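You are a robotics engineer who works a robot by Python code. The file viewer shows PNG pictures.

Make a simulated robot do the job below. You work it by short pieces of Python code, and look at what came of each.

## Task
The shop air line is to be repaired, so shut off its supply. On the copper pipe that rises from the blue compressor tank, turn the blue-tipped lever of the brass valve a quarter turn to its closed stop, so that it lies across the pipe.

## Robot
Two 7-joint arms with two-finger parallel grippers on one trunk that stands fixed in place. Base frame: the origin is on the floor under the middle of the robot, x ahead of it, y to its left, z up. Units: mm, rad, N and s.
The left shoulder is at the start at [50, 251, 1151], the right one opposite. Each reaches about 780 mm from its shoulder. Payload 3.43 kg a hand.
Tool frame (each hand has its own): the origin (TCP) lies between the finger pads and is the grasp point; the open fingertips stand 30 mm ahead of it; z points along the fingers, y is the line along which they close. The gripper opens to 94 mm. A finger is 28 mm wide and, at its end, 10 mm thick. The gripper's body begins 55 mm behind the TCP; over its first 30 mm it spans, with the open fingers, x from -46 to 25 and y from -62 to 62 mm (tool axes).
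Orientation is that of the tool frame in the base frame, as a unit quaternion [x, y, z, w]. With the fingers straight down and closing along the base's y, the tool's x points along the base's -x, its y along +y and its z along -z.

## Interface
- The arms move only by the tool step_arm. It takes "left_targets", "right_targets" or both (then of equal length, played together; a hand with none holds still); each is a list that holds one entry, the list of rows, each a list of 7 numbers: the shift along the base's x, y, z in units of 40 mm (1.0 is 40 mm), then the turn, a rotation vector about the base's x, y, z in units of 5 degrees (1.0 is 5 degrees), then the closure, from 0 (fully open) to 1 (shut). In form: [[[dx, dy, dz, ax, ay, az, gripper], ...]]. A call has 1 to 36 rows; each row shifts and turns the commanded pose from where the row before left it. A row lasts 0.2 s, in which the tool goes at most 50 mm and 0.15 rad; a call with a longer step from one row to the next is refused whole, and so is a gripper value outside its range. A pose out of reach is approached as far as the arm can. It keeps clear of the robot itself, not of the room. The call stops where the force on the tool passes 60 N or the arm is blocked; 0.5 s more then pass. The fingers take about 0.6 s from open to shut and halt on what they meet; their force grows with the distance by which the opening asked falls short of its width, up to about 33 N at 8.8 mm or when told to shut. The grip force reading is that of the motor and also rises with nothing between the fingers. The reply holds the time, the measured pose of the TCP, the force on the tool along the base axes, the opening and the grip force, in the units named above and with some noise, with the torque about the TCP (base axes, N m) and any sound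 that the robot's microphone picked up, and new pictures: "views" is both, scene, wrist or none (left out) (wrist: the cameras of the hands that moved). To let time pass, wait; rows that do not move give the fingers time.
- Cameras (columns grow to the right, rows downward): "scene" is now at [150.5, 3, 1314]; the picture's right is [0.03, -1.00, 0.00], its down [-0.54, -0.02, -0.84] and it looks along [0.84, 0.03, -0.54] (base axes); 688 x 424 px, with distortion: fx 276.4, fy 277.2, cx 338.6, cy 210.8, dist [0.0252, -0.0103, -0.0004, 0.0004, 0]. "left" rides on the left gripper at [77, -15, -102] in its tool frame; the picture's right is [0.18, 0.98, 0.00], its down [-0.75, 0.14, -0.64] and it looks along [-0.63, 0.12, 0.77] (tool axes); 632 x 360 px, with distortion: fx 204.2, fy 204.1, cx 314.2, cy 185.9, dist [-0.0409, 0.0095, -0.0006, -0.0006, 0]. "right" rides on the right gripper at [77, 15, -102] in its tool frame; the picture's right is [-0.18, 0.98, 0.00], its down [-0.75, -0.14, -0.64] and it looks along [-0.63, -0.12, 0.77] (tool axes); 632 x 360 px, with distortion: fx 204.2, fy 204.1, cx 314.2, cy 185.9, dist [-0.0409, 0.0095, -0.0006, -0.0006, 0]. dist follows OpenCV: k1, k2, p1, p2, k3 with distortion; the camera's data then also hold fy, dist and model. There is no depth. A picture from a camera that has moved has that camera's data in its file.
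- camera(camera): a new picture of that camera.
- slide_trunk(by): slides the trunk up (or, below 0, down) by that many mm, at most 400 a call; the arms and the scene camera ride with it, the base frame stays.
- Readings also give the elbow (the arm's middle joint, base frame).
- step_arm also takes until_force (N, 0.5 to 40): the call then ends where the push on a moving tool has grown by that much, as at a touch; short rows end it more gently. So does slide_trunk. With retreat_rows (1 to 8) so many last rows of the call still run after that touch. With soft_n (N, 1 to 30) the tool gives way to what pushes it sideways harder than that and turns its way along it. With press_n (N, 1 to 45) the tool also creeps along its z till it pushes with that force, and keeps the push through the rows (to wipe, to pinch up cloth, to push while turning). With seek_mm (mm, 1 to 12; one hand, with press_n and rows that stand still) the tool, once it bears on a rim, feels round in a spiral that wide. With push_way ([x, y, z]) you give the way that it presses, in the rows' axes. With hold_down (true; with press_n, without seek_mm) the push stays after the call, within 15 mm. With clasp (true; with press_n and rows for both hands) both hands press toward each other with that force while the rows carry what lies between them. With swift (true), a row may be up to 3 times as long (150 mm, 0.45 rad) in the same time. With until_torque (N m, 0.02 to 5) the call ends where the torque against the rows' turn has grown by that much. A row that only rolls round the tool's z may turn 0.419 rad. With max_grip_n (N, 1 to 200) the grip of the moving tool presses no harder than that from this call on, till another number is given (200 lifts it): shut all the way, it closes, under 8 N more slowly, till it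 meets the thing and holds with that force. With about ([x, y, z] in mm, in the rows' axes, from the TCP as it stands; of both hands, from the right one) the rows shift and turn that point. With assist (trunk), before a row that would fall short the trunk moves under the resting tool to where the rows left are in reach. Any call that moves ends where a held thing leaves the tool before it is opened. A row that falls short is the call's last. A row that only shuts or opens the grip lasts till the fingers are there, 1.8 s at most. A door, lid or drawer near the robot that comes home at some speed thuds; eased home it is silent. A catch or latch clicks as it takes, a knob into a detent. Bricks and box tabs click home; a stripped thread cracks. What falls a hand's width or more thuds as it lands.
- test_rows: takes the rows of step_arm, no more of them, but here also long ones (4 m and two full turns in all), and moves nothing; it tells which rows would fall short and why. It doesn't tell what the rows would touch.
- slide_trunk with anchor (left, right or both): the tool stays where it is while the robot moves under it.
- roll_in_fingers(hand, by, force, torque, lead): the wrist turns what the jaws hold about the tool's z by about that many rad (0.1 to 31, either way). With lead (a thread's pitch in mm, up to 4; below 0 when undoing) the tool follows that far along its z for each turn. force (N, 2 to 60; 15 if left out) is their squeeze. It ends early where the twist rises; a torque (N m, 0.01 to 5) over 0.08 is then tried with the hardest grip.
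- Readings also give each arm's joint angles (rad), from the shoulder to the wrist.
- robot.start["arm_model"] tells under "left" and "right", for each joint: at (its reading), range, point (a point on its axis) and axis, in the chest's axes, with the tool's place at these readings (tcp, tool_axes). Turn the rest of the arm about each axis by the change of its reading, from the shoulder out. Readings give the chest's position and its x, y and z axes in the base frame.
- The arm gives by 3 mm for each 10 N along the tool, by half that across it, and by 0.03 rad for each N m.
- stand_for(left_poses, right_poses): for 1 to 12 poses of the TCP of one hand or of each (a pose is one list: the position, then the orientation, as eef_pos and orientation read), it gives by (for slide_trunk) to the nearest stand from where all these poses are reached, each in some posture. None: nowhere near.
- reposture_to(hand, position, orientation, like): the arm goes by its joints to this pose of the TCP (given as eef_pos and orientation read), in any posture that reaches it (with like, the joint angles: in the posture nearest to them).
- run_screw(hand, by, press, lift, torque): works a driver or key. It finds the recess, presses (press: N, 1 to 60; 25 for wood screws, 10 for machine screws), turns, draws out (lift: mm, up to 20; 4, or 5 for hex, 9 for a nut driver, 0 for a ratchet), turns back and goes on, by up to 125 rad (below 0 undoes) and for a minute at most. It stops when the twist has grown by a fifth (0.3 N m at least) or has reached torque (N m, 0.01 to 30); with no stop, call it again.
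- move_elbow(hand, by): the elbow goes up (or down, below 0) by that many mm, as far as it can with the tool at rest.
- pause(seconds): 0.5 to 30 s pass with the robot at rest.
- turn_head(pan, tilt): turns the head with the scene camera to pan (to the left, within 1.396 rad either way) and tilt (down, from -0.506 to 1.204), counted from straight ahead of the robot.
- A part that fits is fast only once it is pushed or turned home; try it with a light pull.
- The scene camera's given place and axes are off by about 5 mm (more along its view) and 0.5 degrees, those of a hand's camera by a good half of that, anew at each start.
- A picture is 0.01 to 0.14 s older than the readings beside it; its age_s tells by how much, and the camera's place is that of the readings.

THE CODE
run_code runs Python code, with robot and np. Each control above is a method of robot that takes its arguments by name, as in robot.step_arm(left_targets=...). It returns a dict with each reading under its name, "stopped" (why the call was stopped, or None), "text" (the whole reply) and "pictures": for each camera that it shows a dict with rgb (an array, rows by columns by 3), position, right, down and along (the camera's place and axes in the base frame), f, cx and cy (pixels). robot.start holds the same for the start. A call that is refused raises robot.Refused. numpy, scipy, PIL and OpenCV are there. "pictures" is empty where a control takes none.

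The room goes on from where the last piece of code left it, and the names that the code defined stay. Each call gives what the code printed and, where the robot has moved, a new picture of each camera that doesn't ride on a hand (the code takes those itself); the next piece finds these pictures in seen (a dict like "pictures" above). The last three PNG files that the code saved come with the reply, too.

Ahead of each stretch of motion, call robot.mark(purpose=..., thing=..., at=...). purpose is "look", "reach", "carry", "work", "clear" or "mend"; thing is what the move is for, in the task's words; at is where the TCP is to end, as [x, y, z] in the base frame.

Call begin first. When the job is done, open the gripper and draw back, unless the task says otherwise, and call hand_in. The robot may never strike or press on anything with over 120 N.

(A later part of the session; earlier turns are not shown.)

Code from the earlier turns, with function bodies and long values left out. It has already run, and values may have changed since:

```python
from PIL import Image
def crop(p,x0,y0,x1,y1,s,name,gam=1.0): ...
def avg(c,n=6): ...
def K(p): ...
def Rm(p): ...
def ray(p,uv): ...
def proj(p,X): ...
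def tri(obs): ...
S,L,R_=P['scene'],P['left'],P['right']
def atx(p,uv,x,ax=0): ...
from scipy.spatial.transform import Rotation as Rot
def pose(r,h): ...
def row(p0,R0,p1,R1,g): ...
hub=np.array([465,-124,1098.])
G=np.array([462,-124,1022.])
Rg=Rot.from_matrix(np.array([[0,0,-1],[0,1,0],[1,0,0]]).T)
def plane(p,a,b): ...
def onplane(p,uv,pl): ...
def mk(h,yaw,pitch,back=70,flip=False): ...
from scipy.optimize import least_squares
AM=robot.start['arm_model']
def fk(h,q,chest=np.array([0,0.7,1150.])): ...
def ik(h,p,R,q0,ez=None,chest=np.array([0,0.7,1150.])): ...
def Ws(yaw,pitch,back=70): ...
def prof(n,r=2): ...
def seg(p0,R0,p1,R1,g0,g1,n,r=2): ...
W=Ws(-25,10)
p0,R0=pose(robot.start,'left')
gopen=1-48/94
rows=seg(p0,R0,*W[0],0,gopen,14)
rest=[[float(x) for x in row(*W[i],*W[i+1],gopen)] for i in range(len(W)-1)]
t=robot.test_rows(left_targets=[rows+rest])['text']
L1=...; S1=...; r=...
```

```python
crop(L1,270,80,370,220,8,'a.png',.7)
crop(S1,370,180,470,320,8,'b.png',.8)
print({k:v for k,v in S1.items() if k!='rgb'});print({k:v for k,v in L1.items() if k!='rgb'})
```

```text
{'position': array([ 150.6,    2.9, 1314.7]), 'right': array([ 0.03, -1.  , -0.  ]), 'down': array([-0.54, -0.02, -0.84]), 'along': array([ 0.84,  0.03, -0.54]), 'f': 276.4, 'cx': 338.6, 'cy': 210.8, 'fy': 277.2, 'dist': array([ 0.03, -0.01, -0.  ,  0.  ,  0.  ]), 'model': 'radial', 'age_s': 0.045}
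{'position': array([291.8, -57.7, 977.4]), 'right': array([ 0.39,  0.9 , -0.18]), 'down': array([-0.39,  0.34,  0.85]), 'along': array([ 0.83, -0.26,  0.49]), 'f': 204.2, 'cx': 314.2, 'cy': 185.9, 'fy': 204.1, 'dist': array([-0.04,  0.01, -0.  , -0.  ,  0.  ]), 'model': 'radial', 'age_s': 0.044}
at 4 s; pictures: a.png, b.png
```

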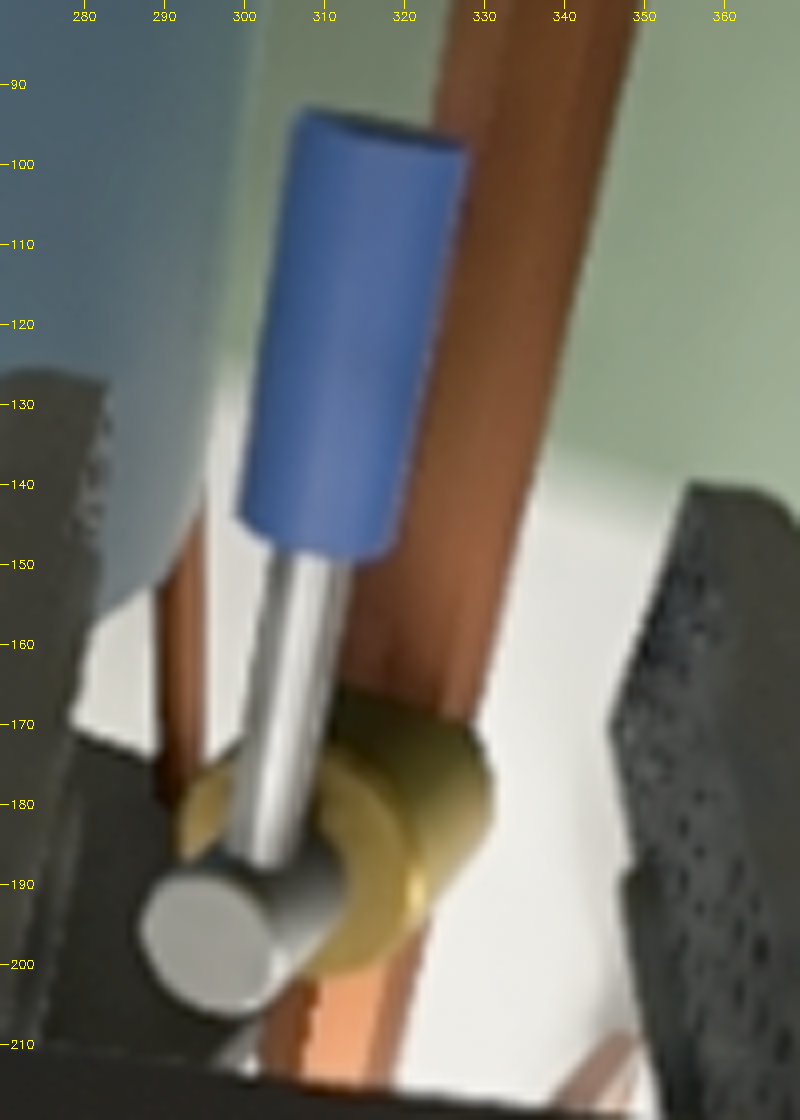

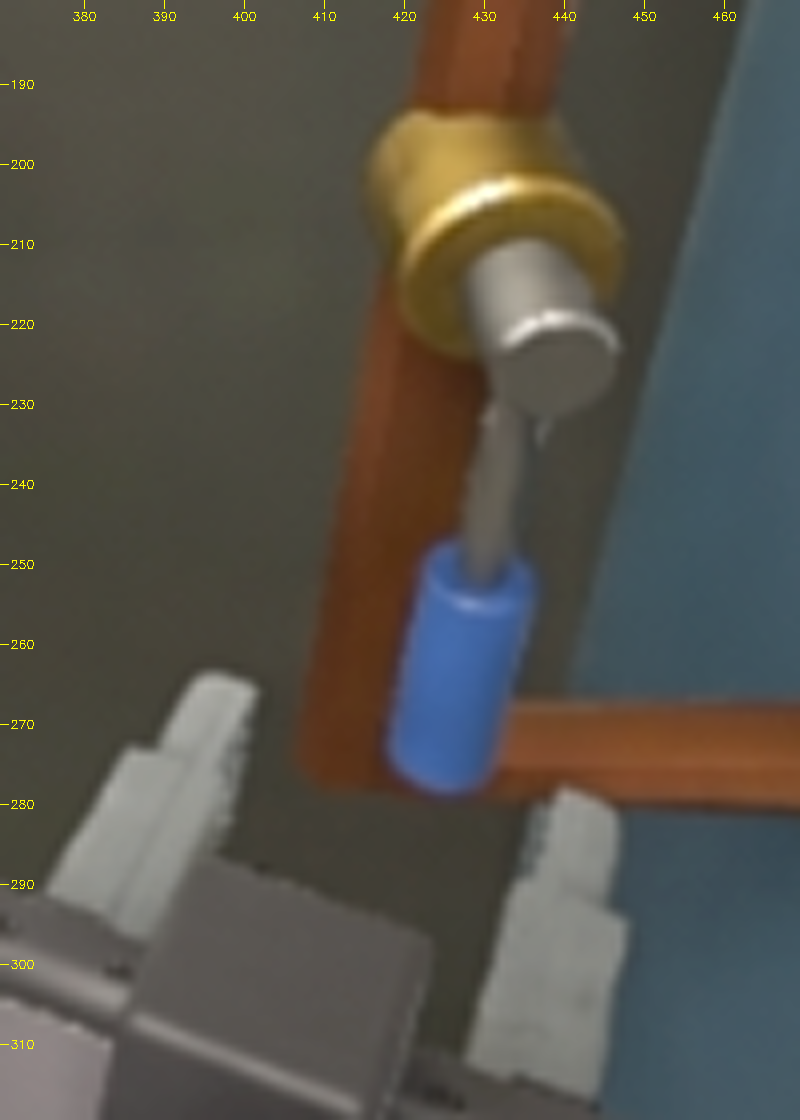

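```python
O={'hub':[(S,(439.5,224.7)),(L,(197,146)),(L1,(295.8,197.5))],
'btop':[(S,(429.7,250.7)),(L,(211,135.5)),(L1,(309,144.5))],
'bbot':[(S,(425,273.5)),(L,(219.5,126)),(L1,(317.3,95.3))],
'brass':[(S,(433.8,212.7)),(L1,(307,186.5))],
'corner':[(S,(413,272)),(R_,(375.5,167)),(L1,(346,41))]}
for k,o in O.items():
    print(k,tri(o)); 
    if len(o)==3: print('   ',tri(o[1:]),'\n   ',tri([o[0],o[2]]))
p,Rr=pose(r,'left')
for s in(1,-1):
    T=[p+Rr.apply([x,s*(24.85+y),30]) for x in(-14,14) for y in (0,10)]
    print(s,proj(S1,T).round(1).tolist(),proj(L1,T).round(1).tolist())
# pipe axis
pl=plane(S,(431,185),(416,255))
print('pipe',onplane(L1,(337.5,82),pl),onplane(L1,(320.5,165),pl))
pl=plane(R_,(377,170),(389,202))
print('pipe',onplane(L1,(337.5,82),pl),onplane(L1,(320.5,165),pl))
```

```text
hub (array([ 458.8, -126.1, 1096.3]), [array([ 2.3, -0.1]), array([1.4, 0.2]), array([0.8, 0.3])])
    (array([ 458.8, -127.6, 1096.7]), [array([0.3, 0.1]), array([-0.5,  0. ])]) 
    (array([ 458.6, -125. , 1095.8]), [array([1.4, 0.3]), array([1.7, 0.3])])
btop (array([ 468.6, -125.6, 1040.3]), [array([2.3, 0.8]), array([1.3, 0.7]), array([0.8, 0.7])])
    (array([ 468. , -127.3, 1039.9]), [array([0.5, 0.2]), array([-0.9, -0. ])]) 
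    (array([ 469.9, -124.8, 1040. ]), [array([1.5, 0.4]), array([2.2, 0.4])])
bbot (array([ 468.1, -125.7,  995.4]), [array([2. , 0.1]), array([1.1, 0.1]), array([1.1, 0.4])])
    (array([ 468.3, -127.4,  995.5]), [array([0.2, 0.1]), array([-0.6, -0. ])]) 
    (array([ 467.6, -124.6,  995.2]), [array([1.2, 0.4]), array([2.2, 0.4])])
brass (array([ 487.8, -125.2, 1096. ]), [array([1.5, 0.3]), array([1.8, 0.3])])
corner (array([ 525.7, -127.8,  943.6]), [array([ 2.8, -1.1]), array([ 1.6, -0.5]), array([ 2.2, -2.7])])
    (array([ 525.6, -130.5,  945.5]), [array([0.5, 0.2]), array([-0.9, -0.8])]) 
    (array([ 518.6, -123.9,  947. ]), [array([1.8, 0.4]), array([3.2, 0.6])])
1 [[406.9, 262.7], [399.9, 260.5], [403.5, 279.1], [396.7, 276.7]] [[341.8, 173.5], [353.8, 175.3], [352.3, 142.4], [365.7, 144.7]]
-1 [[444.0, 274.8], [452.0, 277.4], [439.3, 291.6], [447.0, 294.3]] [[279.3, 163.9], [266.2, 161.9], [282.5, 130.2], [267.8, 127.7]]
pipe [ 704. -184.  988.] [ 630. -160. 1128.]
pipe [ 529. -130.  984.] [ 534. -131. 1085.]
at 4 s; pictures: none, as the robot has not moved
```

```python
hub=np.array([468,-128.5,1096.5]);B=np.array([468,-128.5,1018.])
pc,Rc=W[0]
def plan(yaw,pitch,amax=94,n=16):
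    R1=Rot.from_euler('z',yaw,degrees=True)*Rot.from_euler('y',pitch,degrees=True)*Rg
    G1=B-4*R1.apply([0,0,1])
    a=seg(pc,Rc,G1,R1,gopen,1-40/94,6)
    b=[];pp,RR=G1,R1
    for th in np.linspace(0,amax,n+1)[1:]:
        Q=Rot.from_rotvec([np.radians(th),0,0]);p2,R2=hub+Q.apply(G1-hub),Q*R1
        b.append([float(x) for x in row(pp,RR,p2,R2,1)]);pp,RR=p2,R2
    c=seg(pp,RR,pp-70*RR.apply([0,0,1])+[0,25,0],RR,.5,.5,5)
    return a,b,c,G1,R1
for y,pt in[(-25,10),(-22,10),(-20,10),(-20,8),(-18,10),(-15,10),(-22,12)]:
    a,b,c,G1,R1=plan(y,pt);print(y,pt,robot.test_rows(left_targets=[a+b+c])['text'][:200])
print(pc,pose(r,'left')[0],np.degrees((pose(r,'left')[1]*Rc.inv()).as_rotvec()))
print(robot.camera(camera='left')['text'])
```

```text
-25 10 every row is in reach
-22 10 every row is in reach
-20 10 every row is in reach
-20 8 every row is in reach
-18 10 every row is in reach
-15 10 every row is in reach
-22 12 every row is in reach
[ 399.52  -94.87 1034.16] [ 400.3  -92.4 1035.7] [ 0.07 -0.12 -0.1 ]
taken
at 4 s; pictures: scene
```

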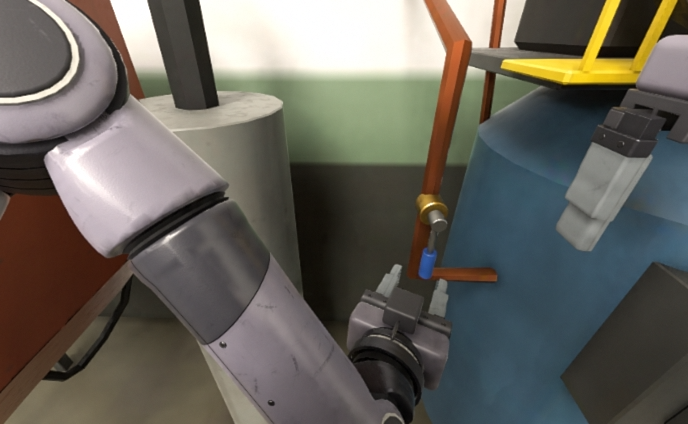

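```python
pc,Rc=pose(r,'left')
print(L1['position']-Rc.apply([77,-15,-102]))
a,b,c,G1,R1=plan(-22,10)
robot.mark(purpose='reach',thing='blue-tipped lever of the brass valve',at=[float(x) for x in G1])
r=robot.step_arm(left_targets=[a],views='wrist');print(G1,r['text'][:420])
L2=avg('left',3)
Image.fromarray((255*(L2['rgb']/255.)**.7).astype(np.uint8)).resize((1264,720),Image.LANCZOS).save('a.png')
crop(L2,260,90,380,220,8,'b.png',.7)
print(proj(L2,[[468,-128.5,995.4],[468,-128.5,1040]]))
```

```text
[ 401.11  -92.48 1035.71]
[ 464.35 -127.02 1018.69] time: 5.2
left_eef_pos: [464.8, -131.0, 1014.7]
left_orientation: [0.144, 0.751, -0.124, 0.633]
left_ft_force: [-0.2, -0.2, 0.0]
left_ft_torque: [0.0, 0.0, 0.04]
left_grip_width: 41.7
left_grasp_force: 0.2
left_joint angles: [1.963, -0.304, -2.229, 1.744, -2.798, 1.319, -0.794]
left_elbow: [314.8, 148.0, 1245.3]
right_eef_pos: [329.7, -233.1, 1210.5]
right_orientation: [0.001, 1.0, 0.001, 0.001]
right_ft_force: [-0.2
[[326.34 148.81]
 [312.67 208.52]]
at 5 s; pictures: scene, a.png, b.png
```

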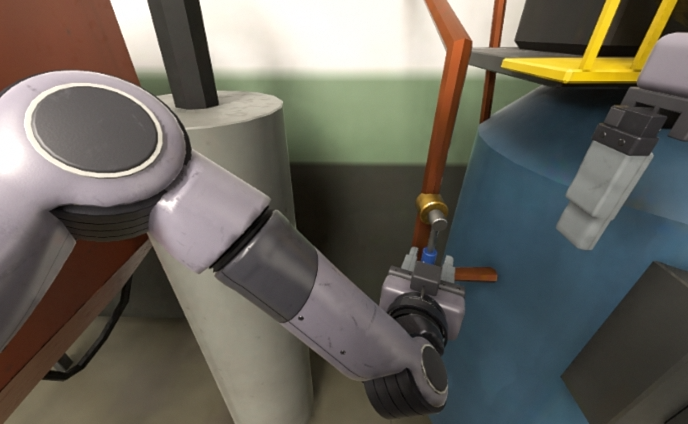

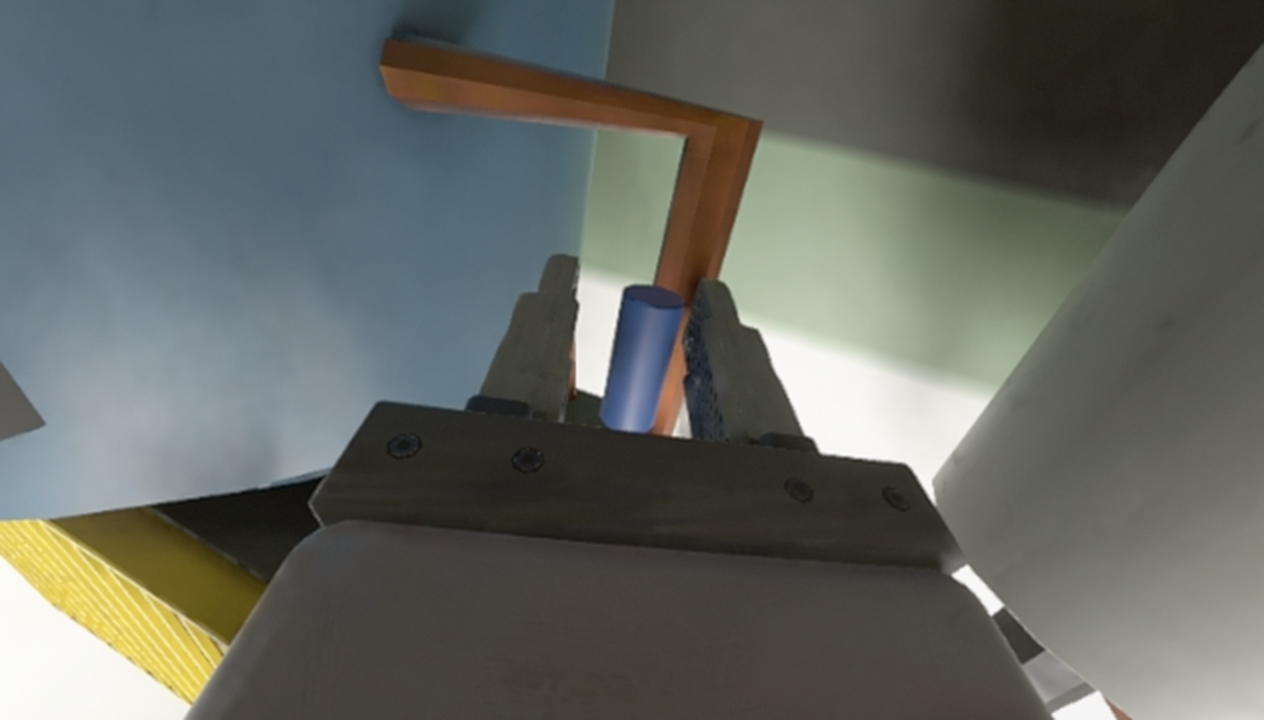

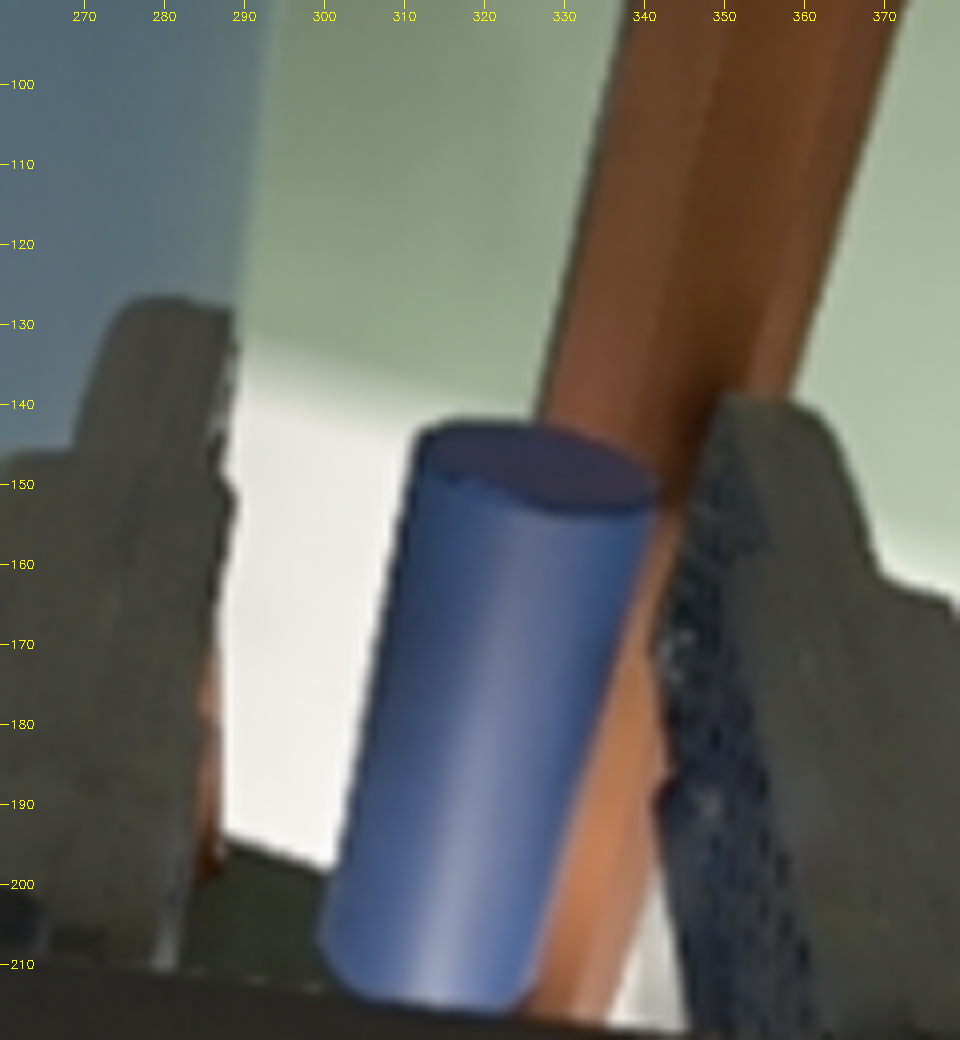

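```python
p,Rr=pose(r,'left');print(L2['position']-Rr.apply([77,-15,-102]),Rr.inv().apply(B-p))
robot.mark(purpose='reach',thing='blue-tipped lever of the brass valve',at=[465,-128,1017])
r=robot.step_arm(left_targets=[[[0,3/40,2/40,0,0,0,.72],[0,0,0,0,0,0,1]]],views='wrist');print(r['text'])
Image.fromarray((255*(r['pictures']['left']['rgb']/255.)**.7).astype(np.uint8)).resize((1264,720),Image.LANCZOS).save('a.png')
```

```text
[ 465.21 -130.81 1014.35] [-3.61  3.5   1.45]
time: 6.3
left_eef_pos: [464.7, -127.8, 1017.8]
left_orientation: [0.145, 0.751, -0.124, 0.632]
left_ft_force: [-0.4, 0.5, -2.2]
left_ft_torque: [-0.04, -0.05, 0.01]
left_grip_width: 22.8
left_grasp_force: 32.7
left_joint angles: [1.972, -0.293, -2.225, 1.759, -2.796, 1.319, -0.794]
left_elbow: [311.3, 148.3, 1250.7]
right_eef_pos: [330.0, -233.3, 1210.4]
right_orientation: [0.001, 1.0, 0.001, 0.001]
right_ft_force: [0.4, 0.2, -0.3]
right_ft_torque: [-0.01, -0.02, 0.0]
right_grip_width: 94.1
right_grasp_force: 0.0
right_joint angles: [2.149, 0.869, -1.381, 1.89, -0.965, 2.011, -1.939]
right_elbow: [224.1, -465.4, 1266.1]
left joints allow a turn about the tool's z of: [0.0, -3.84]
trunk travel left (down, up): [-366.0, 65.0]
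chest position: [-0.2, 0.4, 1149.5]
chest axes: [[1.0, 0.0, -0.0004], [0.0, 1.0, 0.0001], [0.0004, -0.0001, 1.0]]
head pan, tilt: [0.031, 0.572]
at 6 s; pictures: scene, a.png
```

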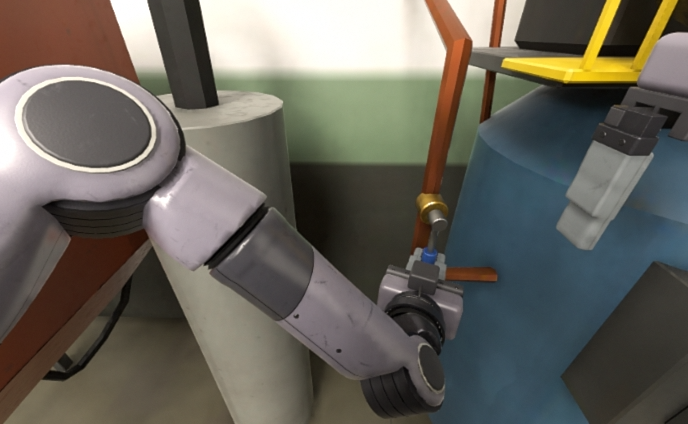

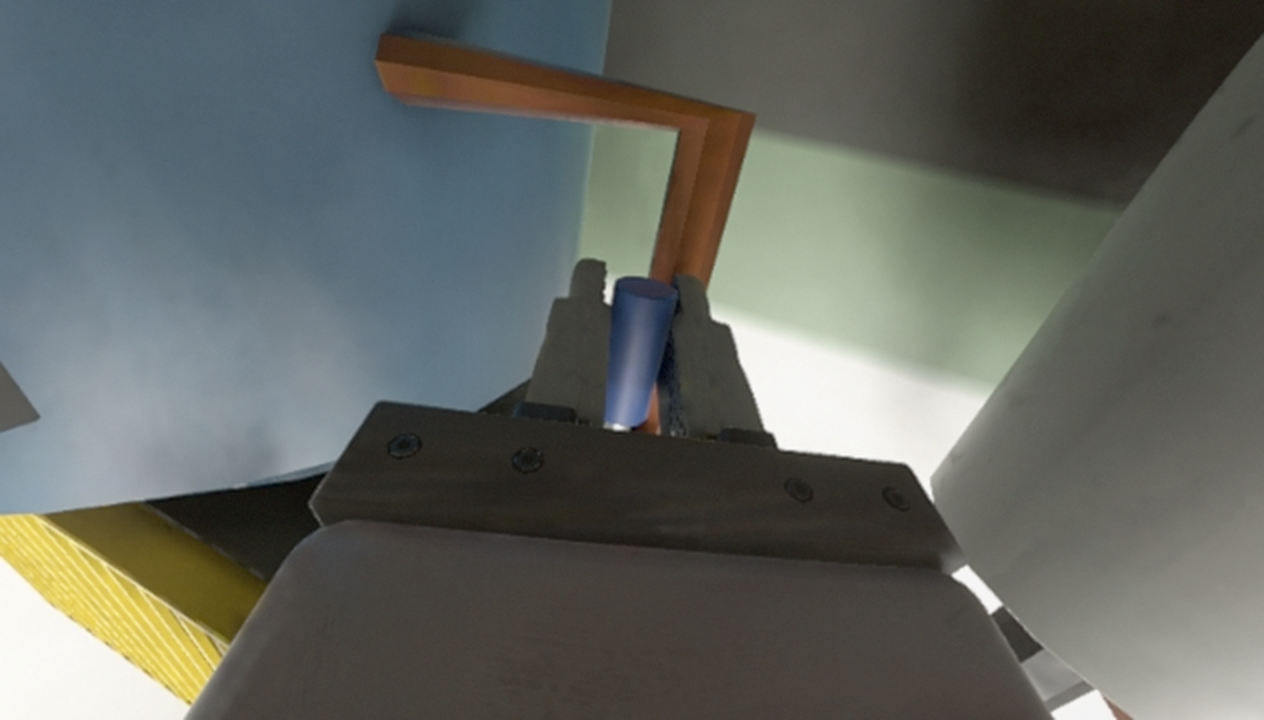

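```python
pg,Rgr=pose(r,'left')
hub=np.array([468,-129,1096.5])
end=hub+Rot.from_rotvec([np.pi/2,0,0]).apply(pg-hub)
robot.mark(purpose='work',thing='blue-tipped lever of the brass valve',at=[float(x) for x in end])
rows=[[0,0,0,.5,0,0,1]]+[[0,0,0,1,0,0,1]]*15+[[0,0,0,.5,0,0,1]]
r=robot.step_arm(left_targets=[rows],about=[float(x) for x in hub-pg],until_force=25,views='wrist');print(r['stopped'],r['text'])
def st(r):
    p,Rr=pose(r,'left');d=p-hub
    print('angle',np.degrees(np.arctan2(d[1],-d[2])),'rad',np.hypot(d[1],d[2]),'turn',np.degrees((Rr*Rgr.inv()).as_rotvec()))
st(r)
Image.fromarray((255*(r['pictures']['left']['rgb']/255.)**.7).astype(np.uint8)).resize((1264,720),Image.LANCZOS).save('a.png')
```

```text
None time: 11.1
left_eef_pos: [464.1, -48.0, 1085.8]
left_orientation: [0.515, 0.659, 0.389, 0.386]
left_ft_force: [-0.7, 3.7, -5.6]
left_ft_torque: [0.06, 0.07, -0.03]
left_grip_width: 22.6
left_grasp_force: 32.7
left_joint angles: [2.257, -0.222, -2.059, 1.773, -2.047, 1.429, -2.384]
left_elbow: [278.1, 167.5, 1326.1]
right_eef_pos: [329.9, -232.7, 1210.5]
right_orientation: [0.001, 1.0, 0.001, 0.001]
right_ft_force: [-0.4, 0.4, -0.2]
right_ft_torque: [0.01, 0.0, 0.06]
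right_grip_width: 94.1
right_grasp_force: 0.0
right_joint angles: [2.149, 0.869, -1.381, 1.892, -0.967, 2.011, -1.939]
right_elbow: [224.1, -465.4, 1266.1]
left joints allow a turn about the tool's z of: [0.0, -5.934]
trunk travel left (down, up): [-366.0, 65.0]
chest position: [-0.3, 0.8, 1149.9]
chest axes: [[1.0, 0.0, -0.0002], [0.0, 1.0, -0.0004], [0.0002, 0.0004, 1.0]]
head pan, tilt: [0.031, 0.572]
angle 82.4748678147668 rad 81.70367188811039 turn [80.1   0.79  0.31]
at 11 s; pictures: scene, a.png
```

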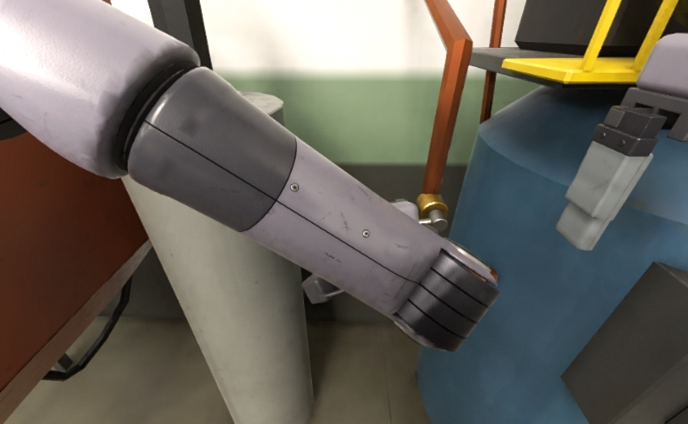

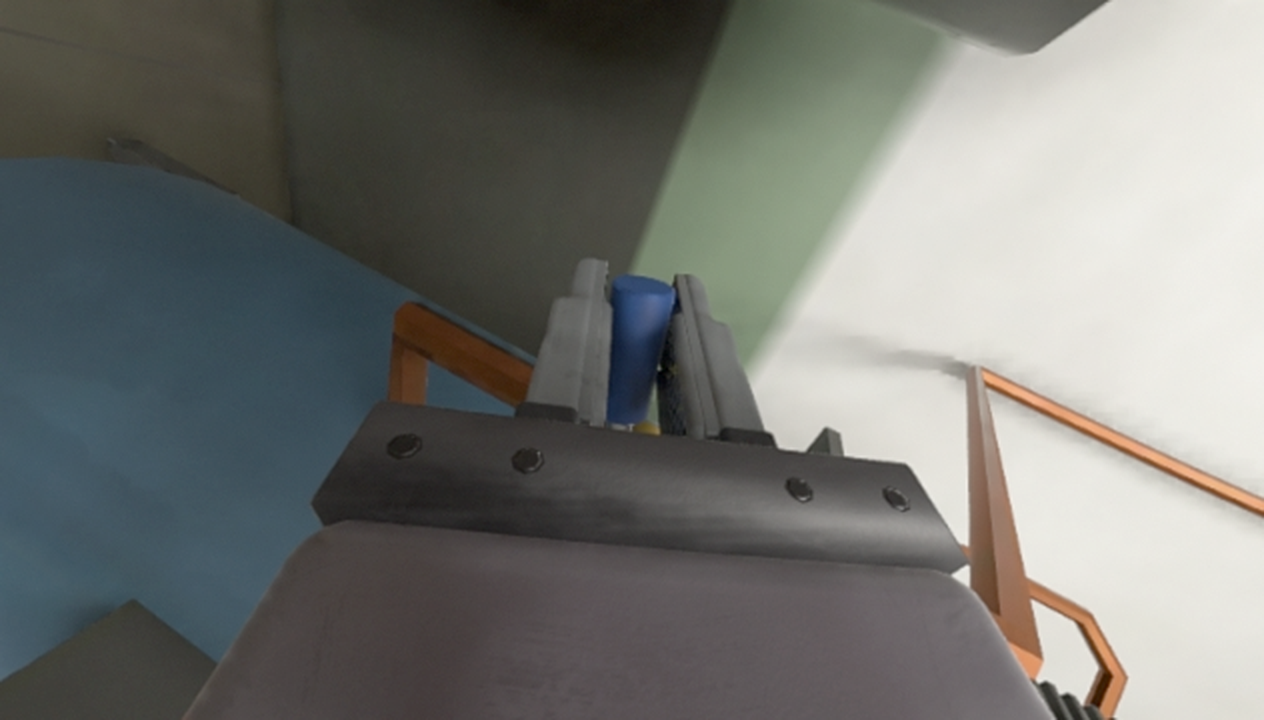

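```python
p,_=pose(r,'left')
robot.mark(purpose='work',thing='blue-tipped lever of the brass valve',at=[464,-48,1098])
r=robot.step_arm(left_targets=[[[0,0,0,.4,0,0,1]]*3+[[0,0,0,.24,0,0,1]]*9],about=[float(x) for x in np.array([468,-127.5,1096.5])-p],until_force=9,views='wrist');print(r['stopped'],r['text'])
st(r)
Image.fromarray((255*(r['pictures']['left']['rgb']/255.)**.7).astype(np.uint8)).resize((1264,720),Image.LANCZOS).save('a.png')
```

```text
stopped in row 11 (left hand): the force on the tool changed by as much as was asked; the commanded pose now lies on the row's line, as far along as the tool got time: 13.9
left_eef_pos: [464.0, -47.5, 1103.6]
left_orientation: [0.56, 0.606, 0.465, 0.322]
left_ft_force: [-2.6, 4.6, -2.5]
left_ft_torque: [0.01, 0.11, -0.06]
left_grip_width: 22.6
left_grasp_force: 33.3
left_joint angles: [2.211, -0.236, -1.997, 1.707, -2.046, 1.578, -2.67]
left_elbow: [283.9, 164.6, 1314.2]
right_eef_pos: [329.5, -232.7, 1210.6]
right_orientation: [0.001, 1.0, 0.001, 0.001]
right_ft_force: [-0.8, 0.7, -0.1]
right_ft_torque: [0.01, 0.0, 0.02]
right_grip_width: 94.1
right_grasp_force: 0.1
right_joint angles: [2.147, 0.869, -1.381, 1.894, -0.967, 2.009, -1.939]
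right_elbow: [221.3, -465.6, 1267.9]
left joints allow a turn about the tool's z of: [0.0, -6.109]
trunk travel left (down, up): [-366.0, 65.0]
chest position: [-0.3, 0.3, 1151.3]
chest axes: [[1.0, 0.0, 0.0001], [0.0, 1.0, -0.0005], [-0.0001, 0.0005, 1.0]]
head pan, tilt: [0.031, 0.572]
stopped in row 11 (left hand): the force on the tool changed by as much as was asked; the commanded pose now lies on the row's line, as far along as the tool got
angle 94.97884155603917 rad 81.80867924615333 turn [94.    0.55  0.14]
at 14 s; pictures: scene, a.png
```

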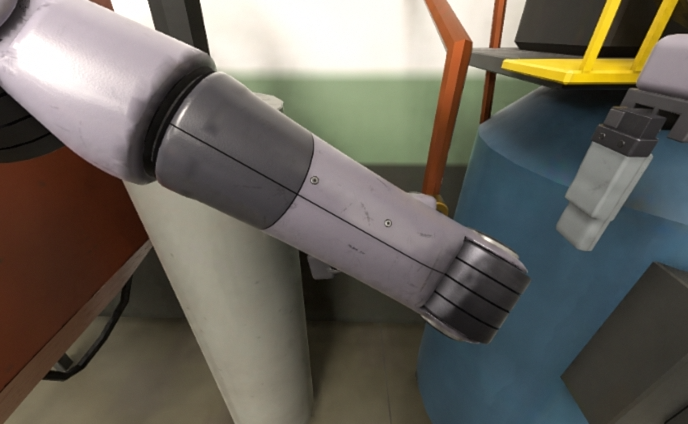

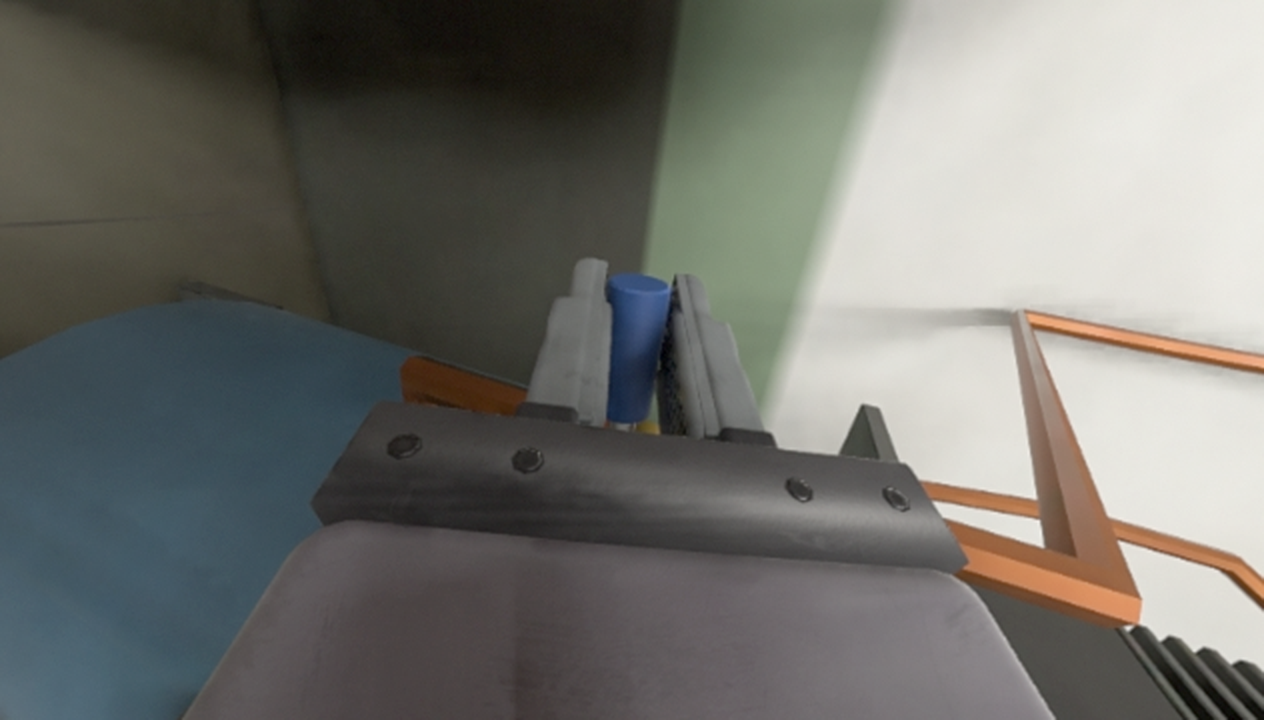

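```python
p,Rr=pose(r,'left');z=Rr.apply([0,0,1])
pe=p+np.array([-75,135,25]);c1=p-70*z+[0,15,0]
s=np.r_[0,np.cumsum(prof(9))]
pts=[(1-t)**2*p+2*t*(1-t)*c1+t*t*pe for t in s]
Rs=[Rot.from_rotvec(np.radians([-12,0,-18])*t*t)*Rr for t in s]
rows=[[0,0,0,0,0,0,.35]]+[[float(x) for x in row(pts[i],Rs[i],pts[i+1],Rs[i+1],max(0,.35-.1*(i+1)))] for i in range(9)]
t=robot.test_rows(left_targets=[rows])['text'];print(t)
if t.startswith('every'):
    robot.mark(purpose='clear',thing='blue-tipped lever of the brass valve',at=[float(x) for x in pe])
    r=robot.step_arm(left_targets=[rows],views='both');print(r['stopped'],r['text'])
    L3=avg('left',3);S3=avg('scene',3)
    Image.fromarray(L3['rgb']).resize((1264,720),Image.LANCZOS).save('a.png')
    crop(S3,345,175,465,265,8,'b.png',.8)
```

```text
every row is in reach
None time: 17.6
left_eef_pos: [390.4, 84.0, 1126.2]
left_orientation: [0.611, 0.552, 0.35, 0.446]
left_ft_force: [0.1, -0.4, -0.1]
left_ft_torque: [-0.01, 0.03, 0.04]
left_grip_width: 93.5
left_grasp_force: 0.1
left_joint angles: [2.375, 0.424, -2.018, 2.51, -2.365, 1.403, -2.512]
left_elbow: [248.1, 355.3, 1346.2]
right_eef_pos: [329.7, -233.2, 1210.5]
right_orientation: [0.001, 1.0, 0.001, 0.001]
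right_ft_force: [0.4, 0.7, -0.9]
right_ft_torque: [-0.01, -0.01, -0.01]
right_grip_width: 94.1
right_grasp_force: 0.1
right_joint angles: [2.147, 0.869, -1.381, 1.894, -0.967, 2.009, -1.939]
right_elbow: [224.2, -466.7, 1267.3]
left joints allow a turn about the tool's z of: [1.047, -6.283]
trunk travel left (down, up): [-366.0, 65.0]
chest position: [-0.2, -0.1, 1151.2]
chest axes: [[1.0, 0.0, 0.0], [0.0, 1.0, 0.0001], [0.0, -0.0001, 1.0]]
head pan, tilt: [0.031, 0.572]
at 18 s; pictures: scene, a.png, b.png
```

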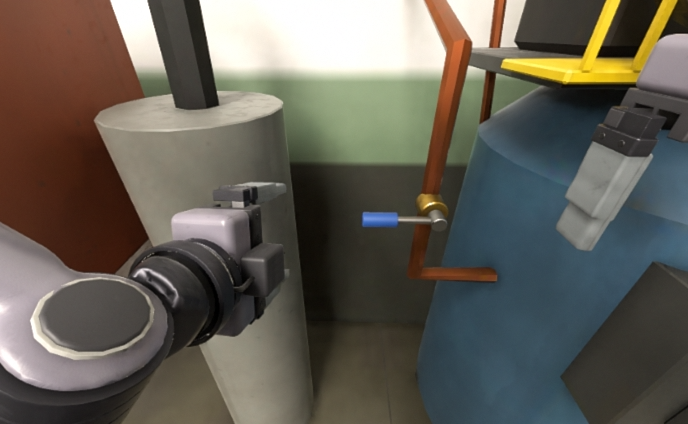

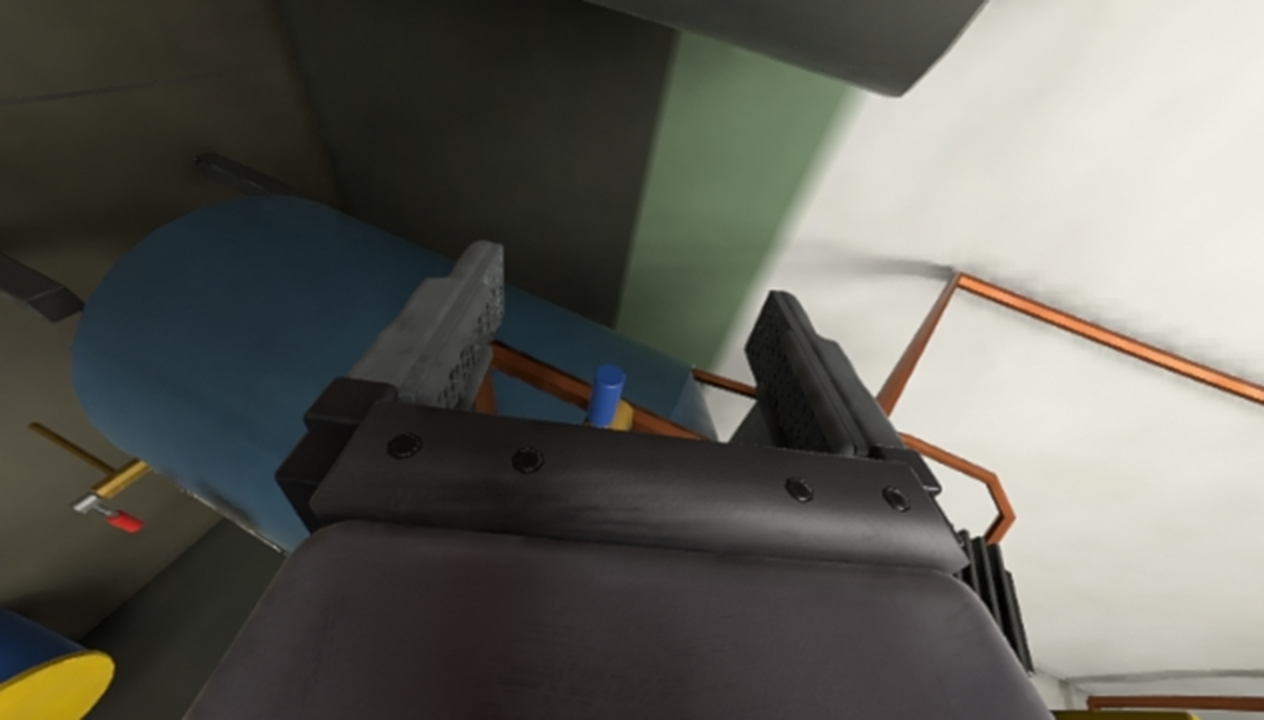

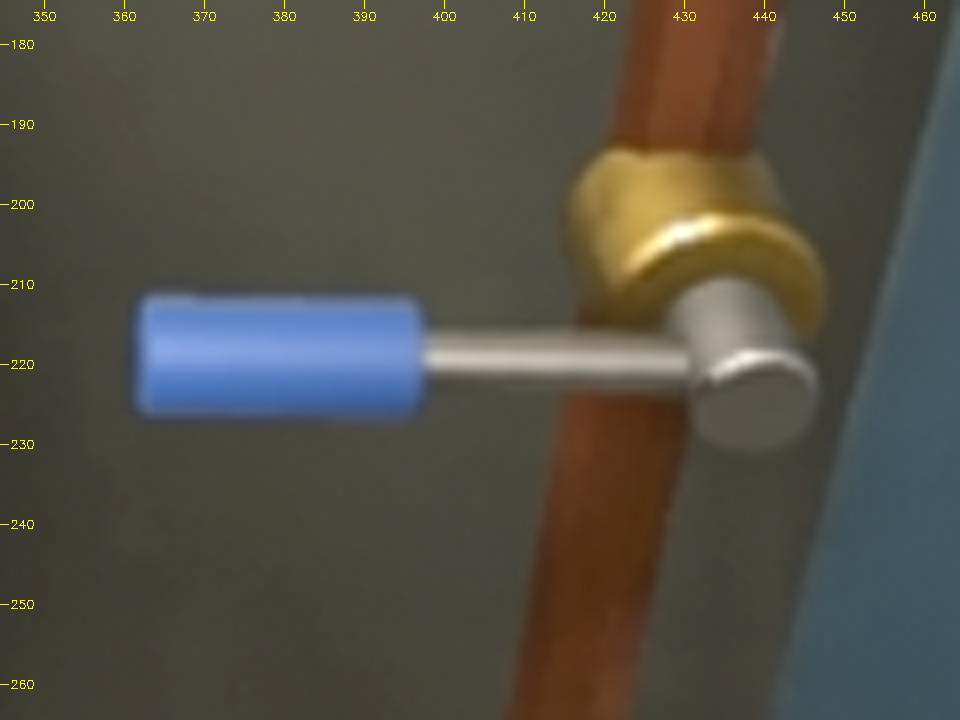

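```python
a=atx(S3,(364,219),468);b=atx(S3,(428,220.1),468);d=a-b
print(a,b,np.degrees(np.arctan2(d[1],-d[2])),tri([(S3,(362,219)),(L3,(305.5,187))]))
```

```text
[ 468.   -22.3 1097. ] [ 468.  -110.1 1097.1] 89.93474287615247 (array([ 465.5,  -18.6, 1101.5]), [array([-0.5, -1.7]), array([-1.9,  0.5])])
at 18 s; pictures: none, as the robot has not moved
```

Request:
hand_in()

```text
Handed in.
```

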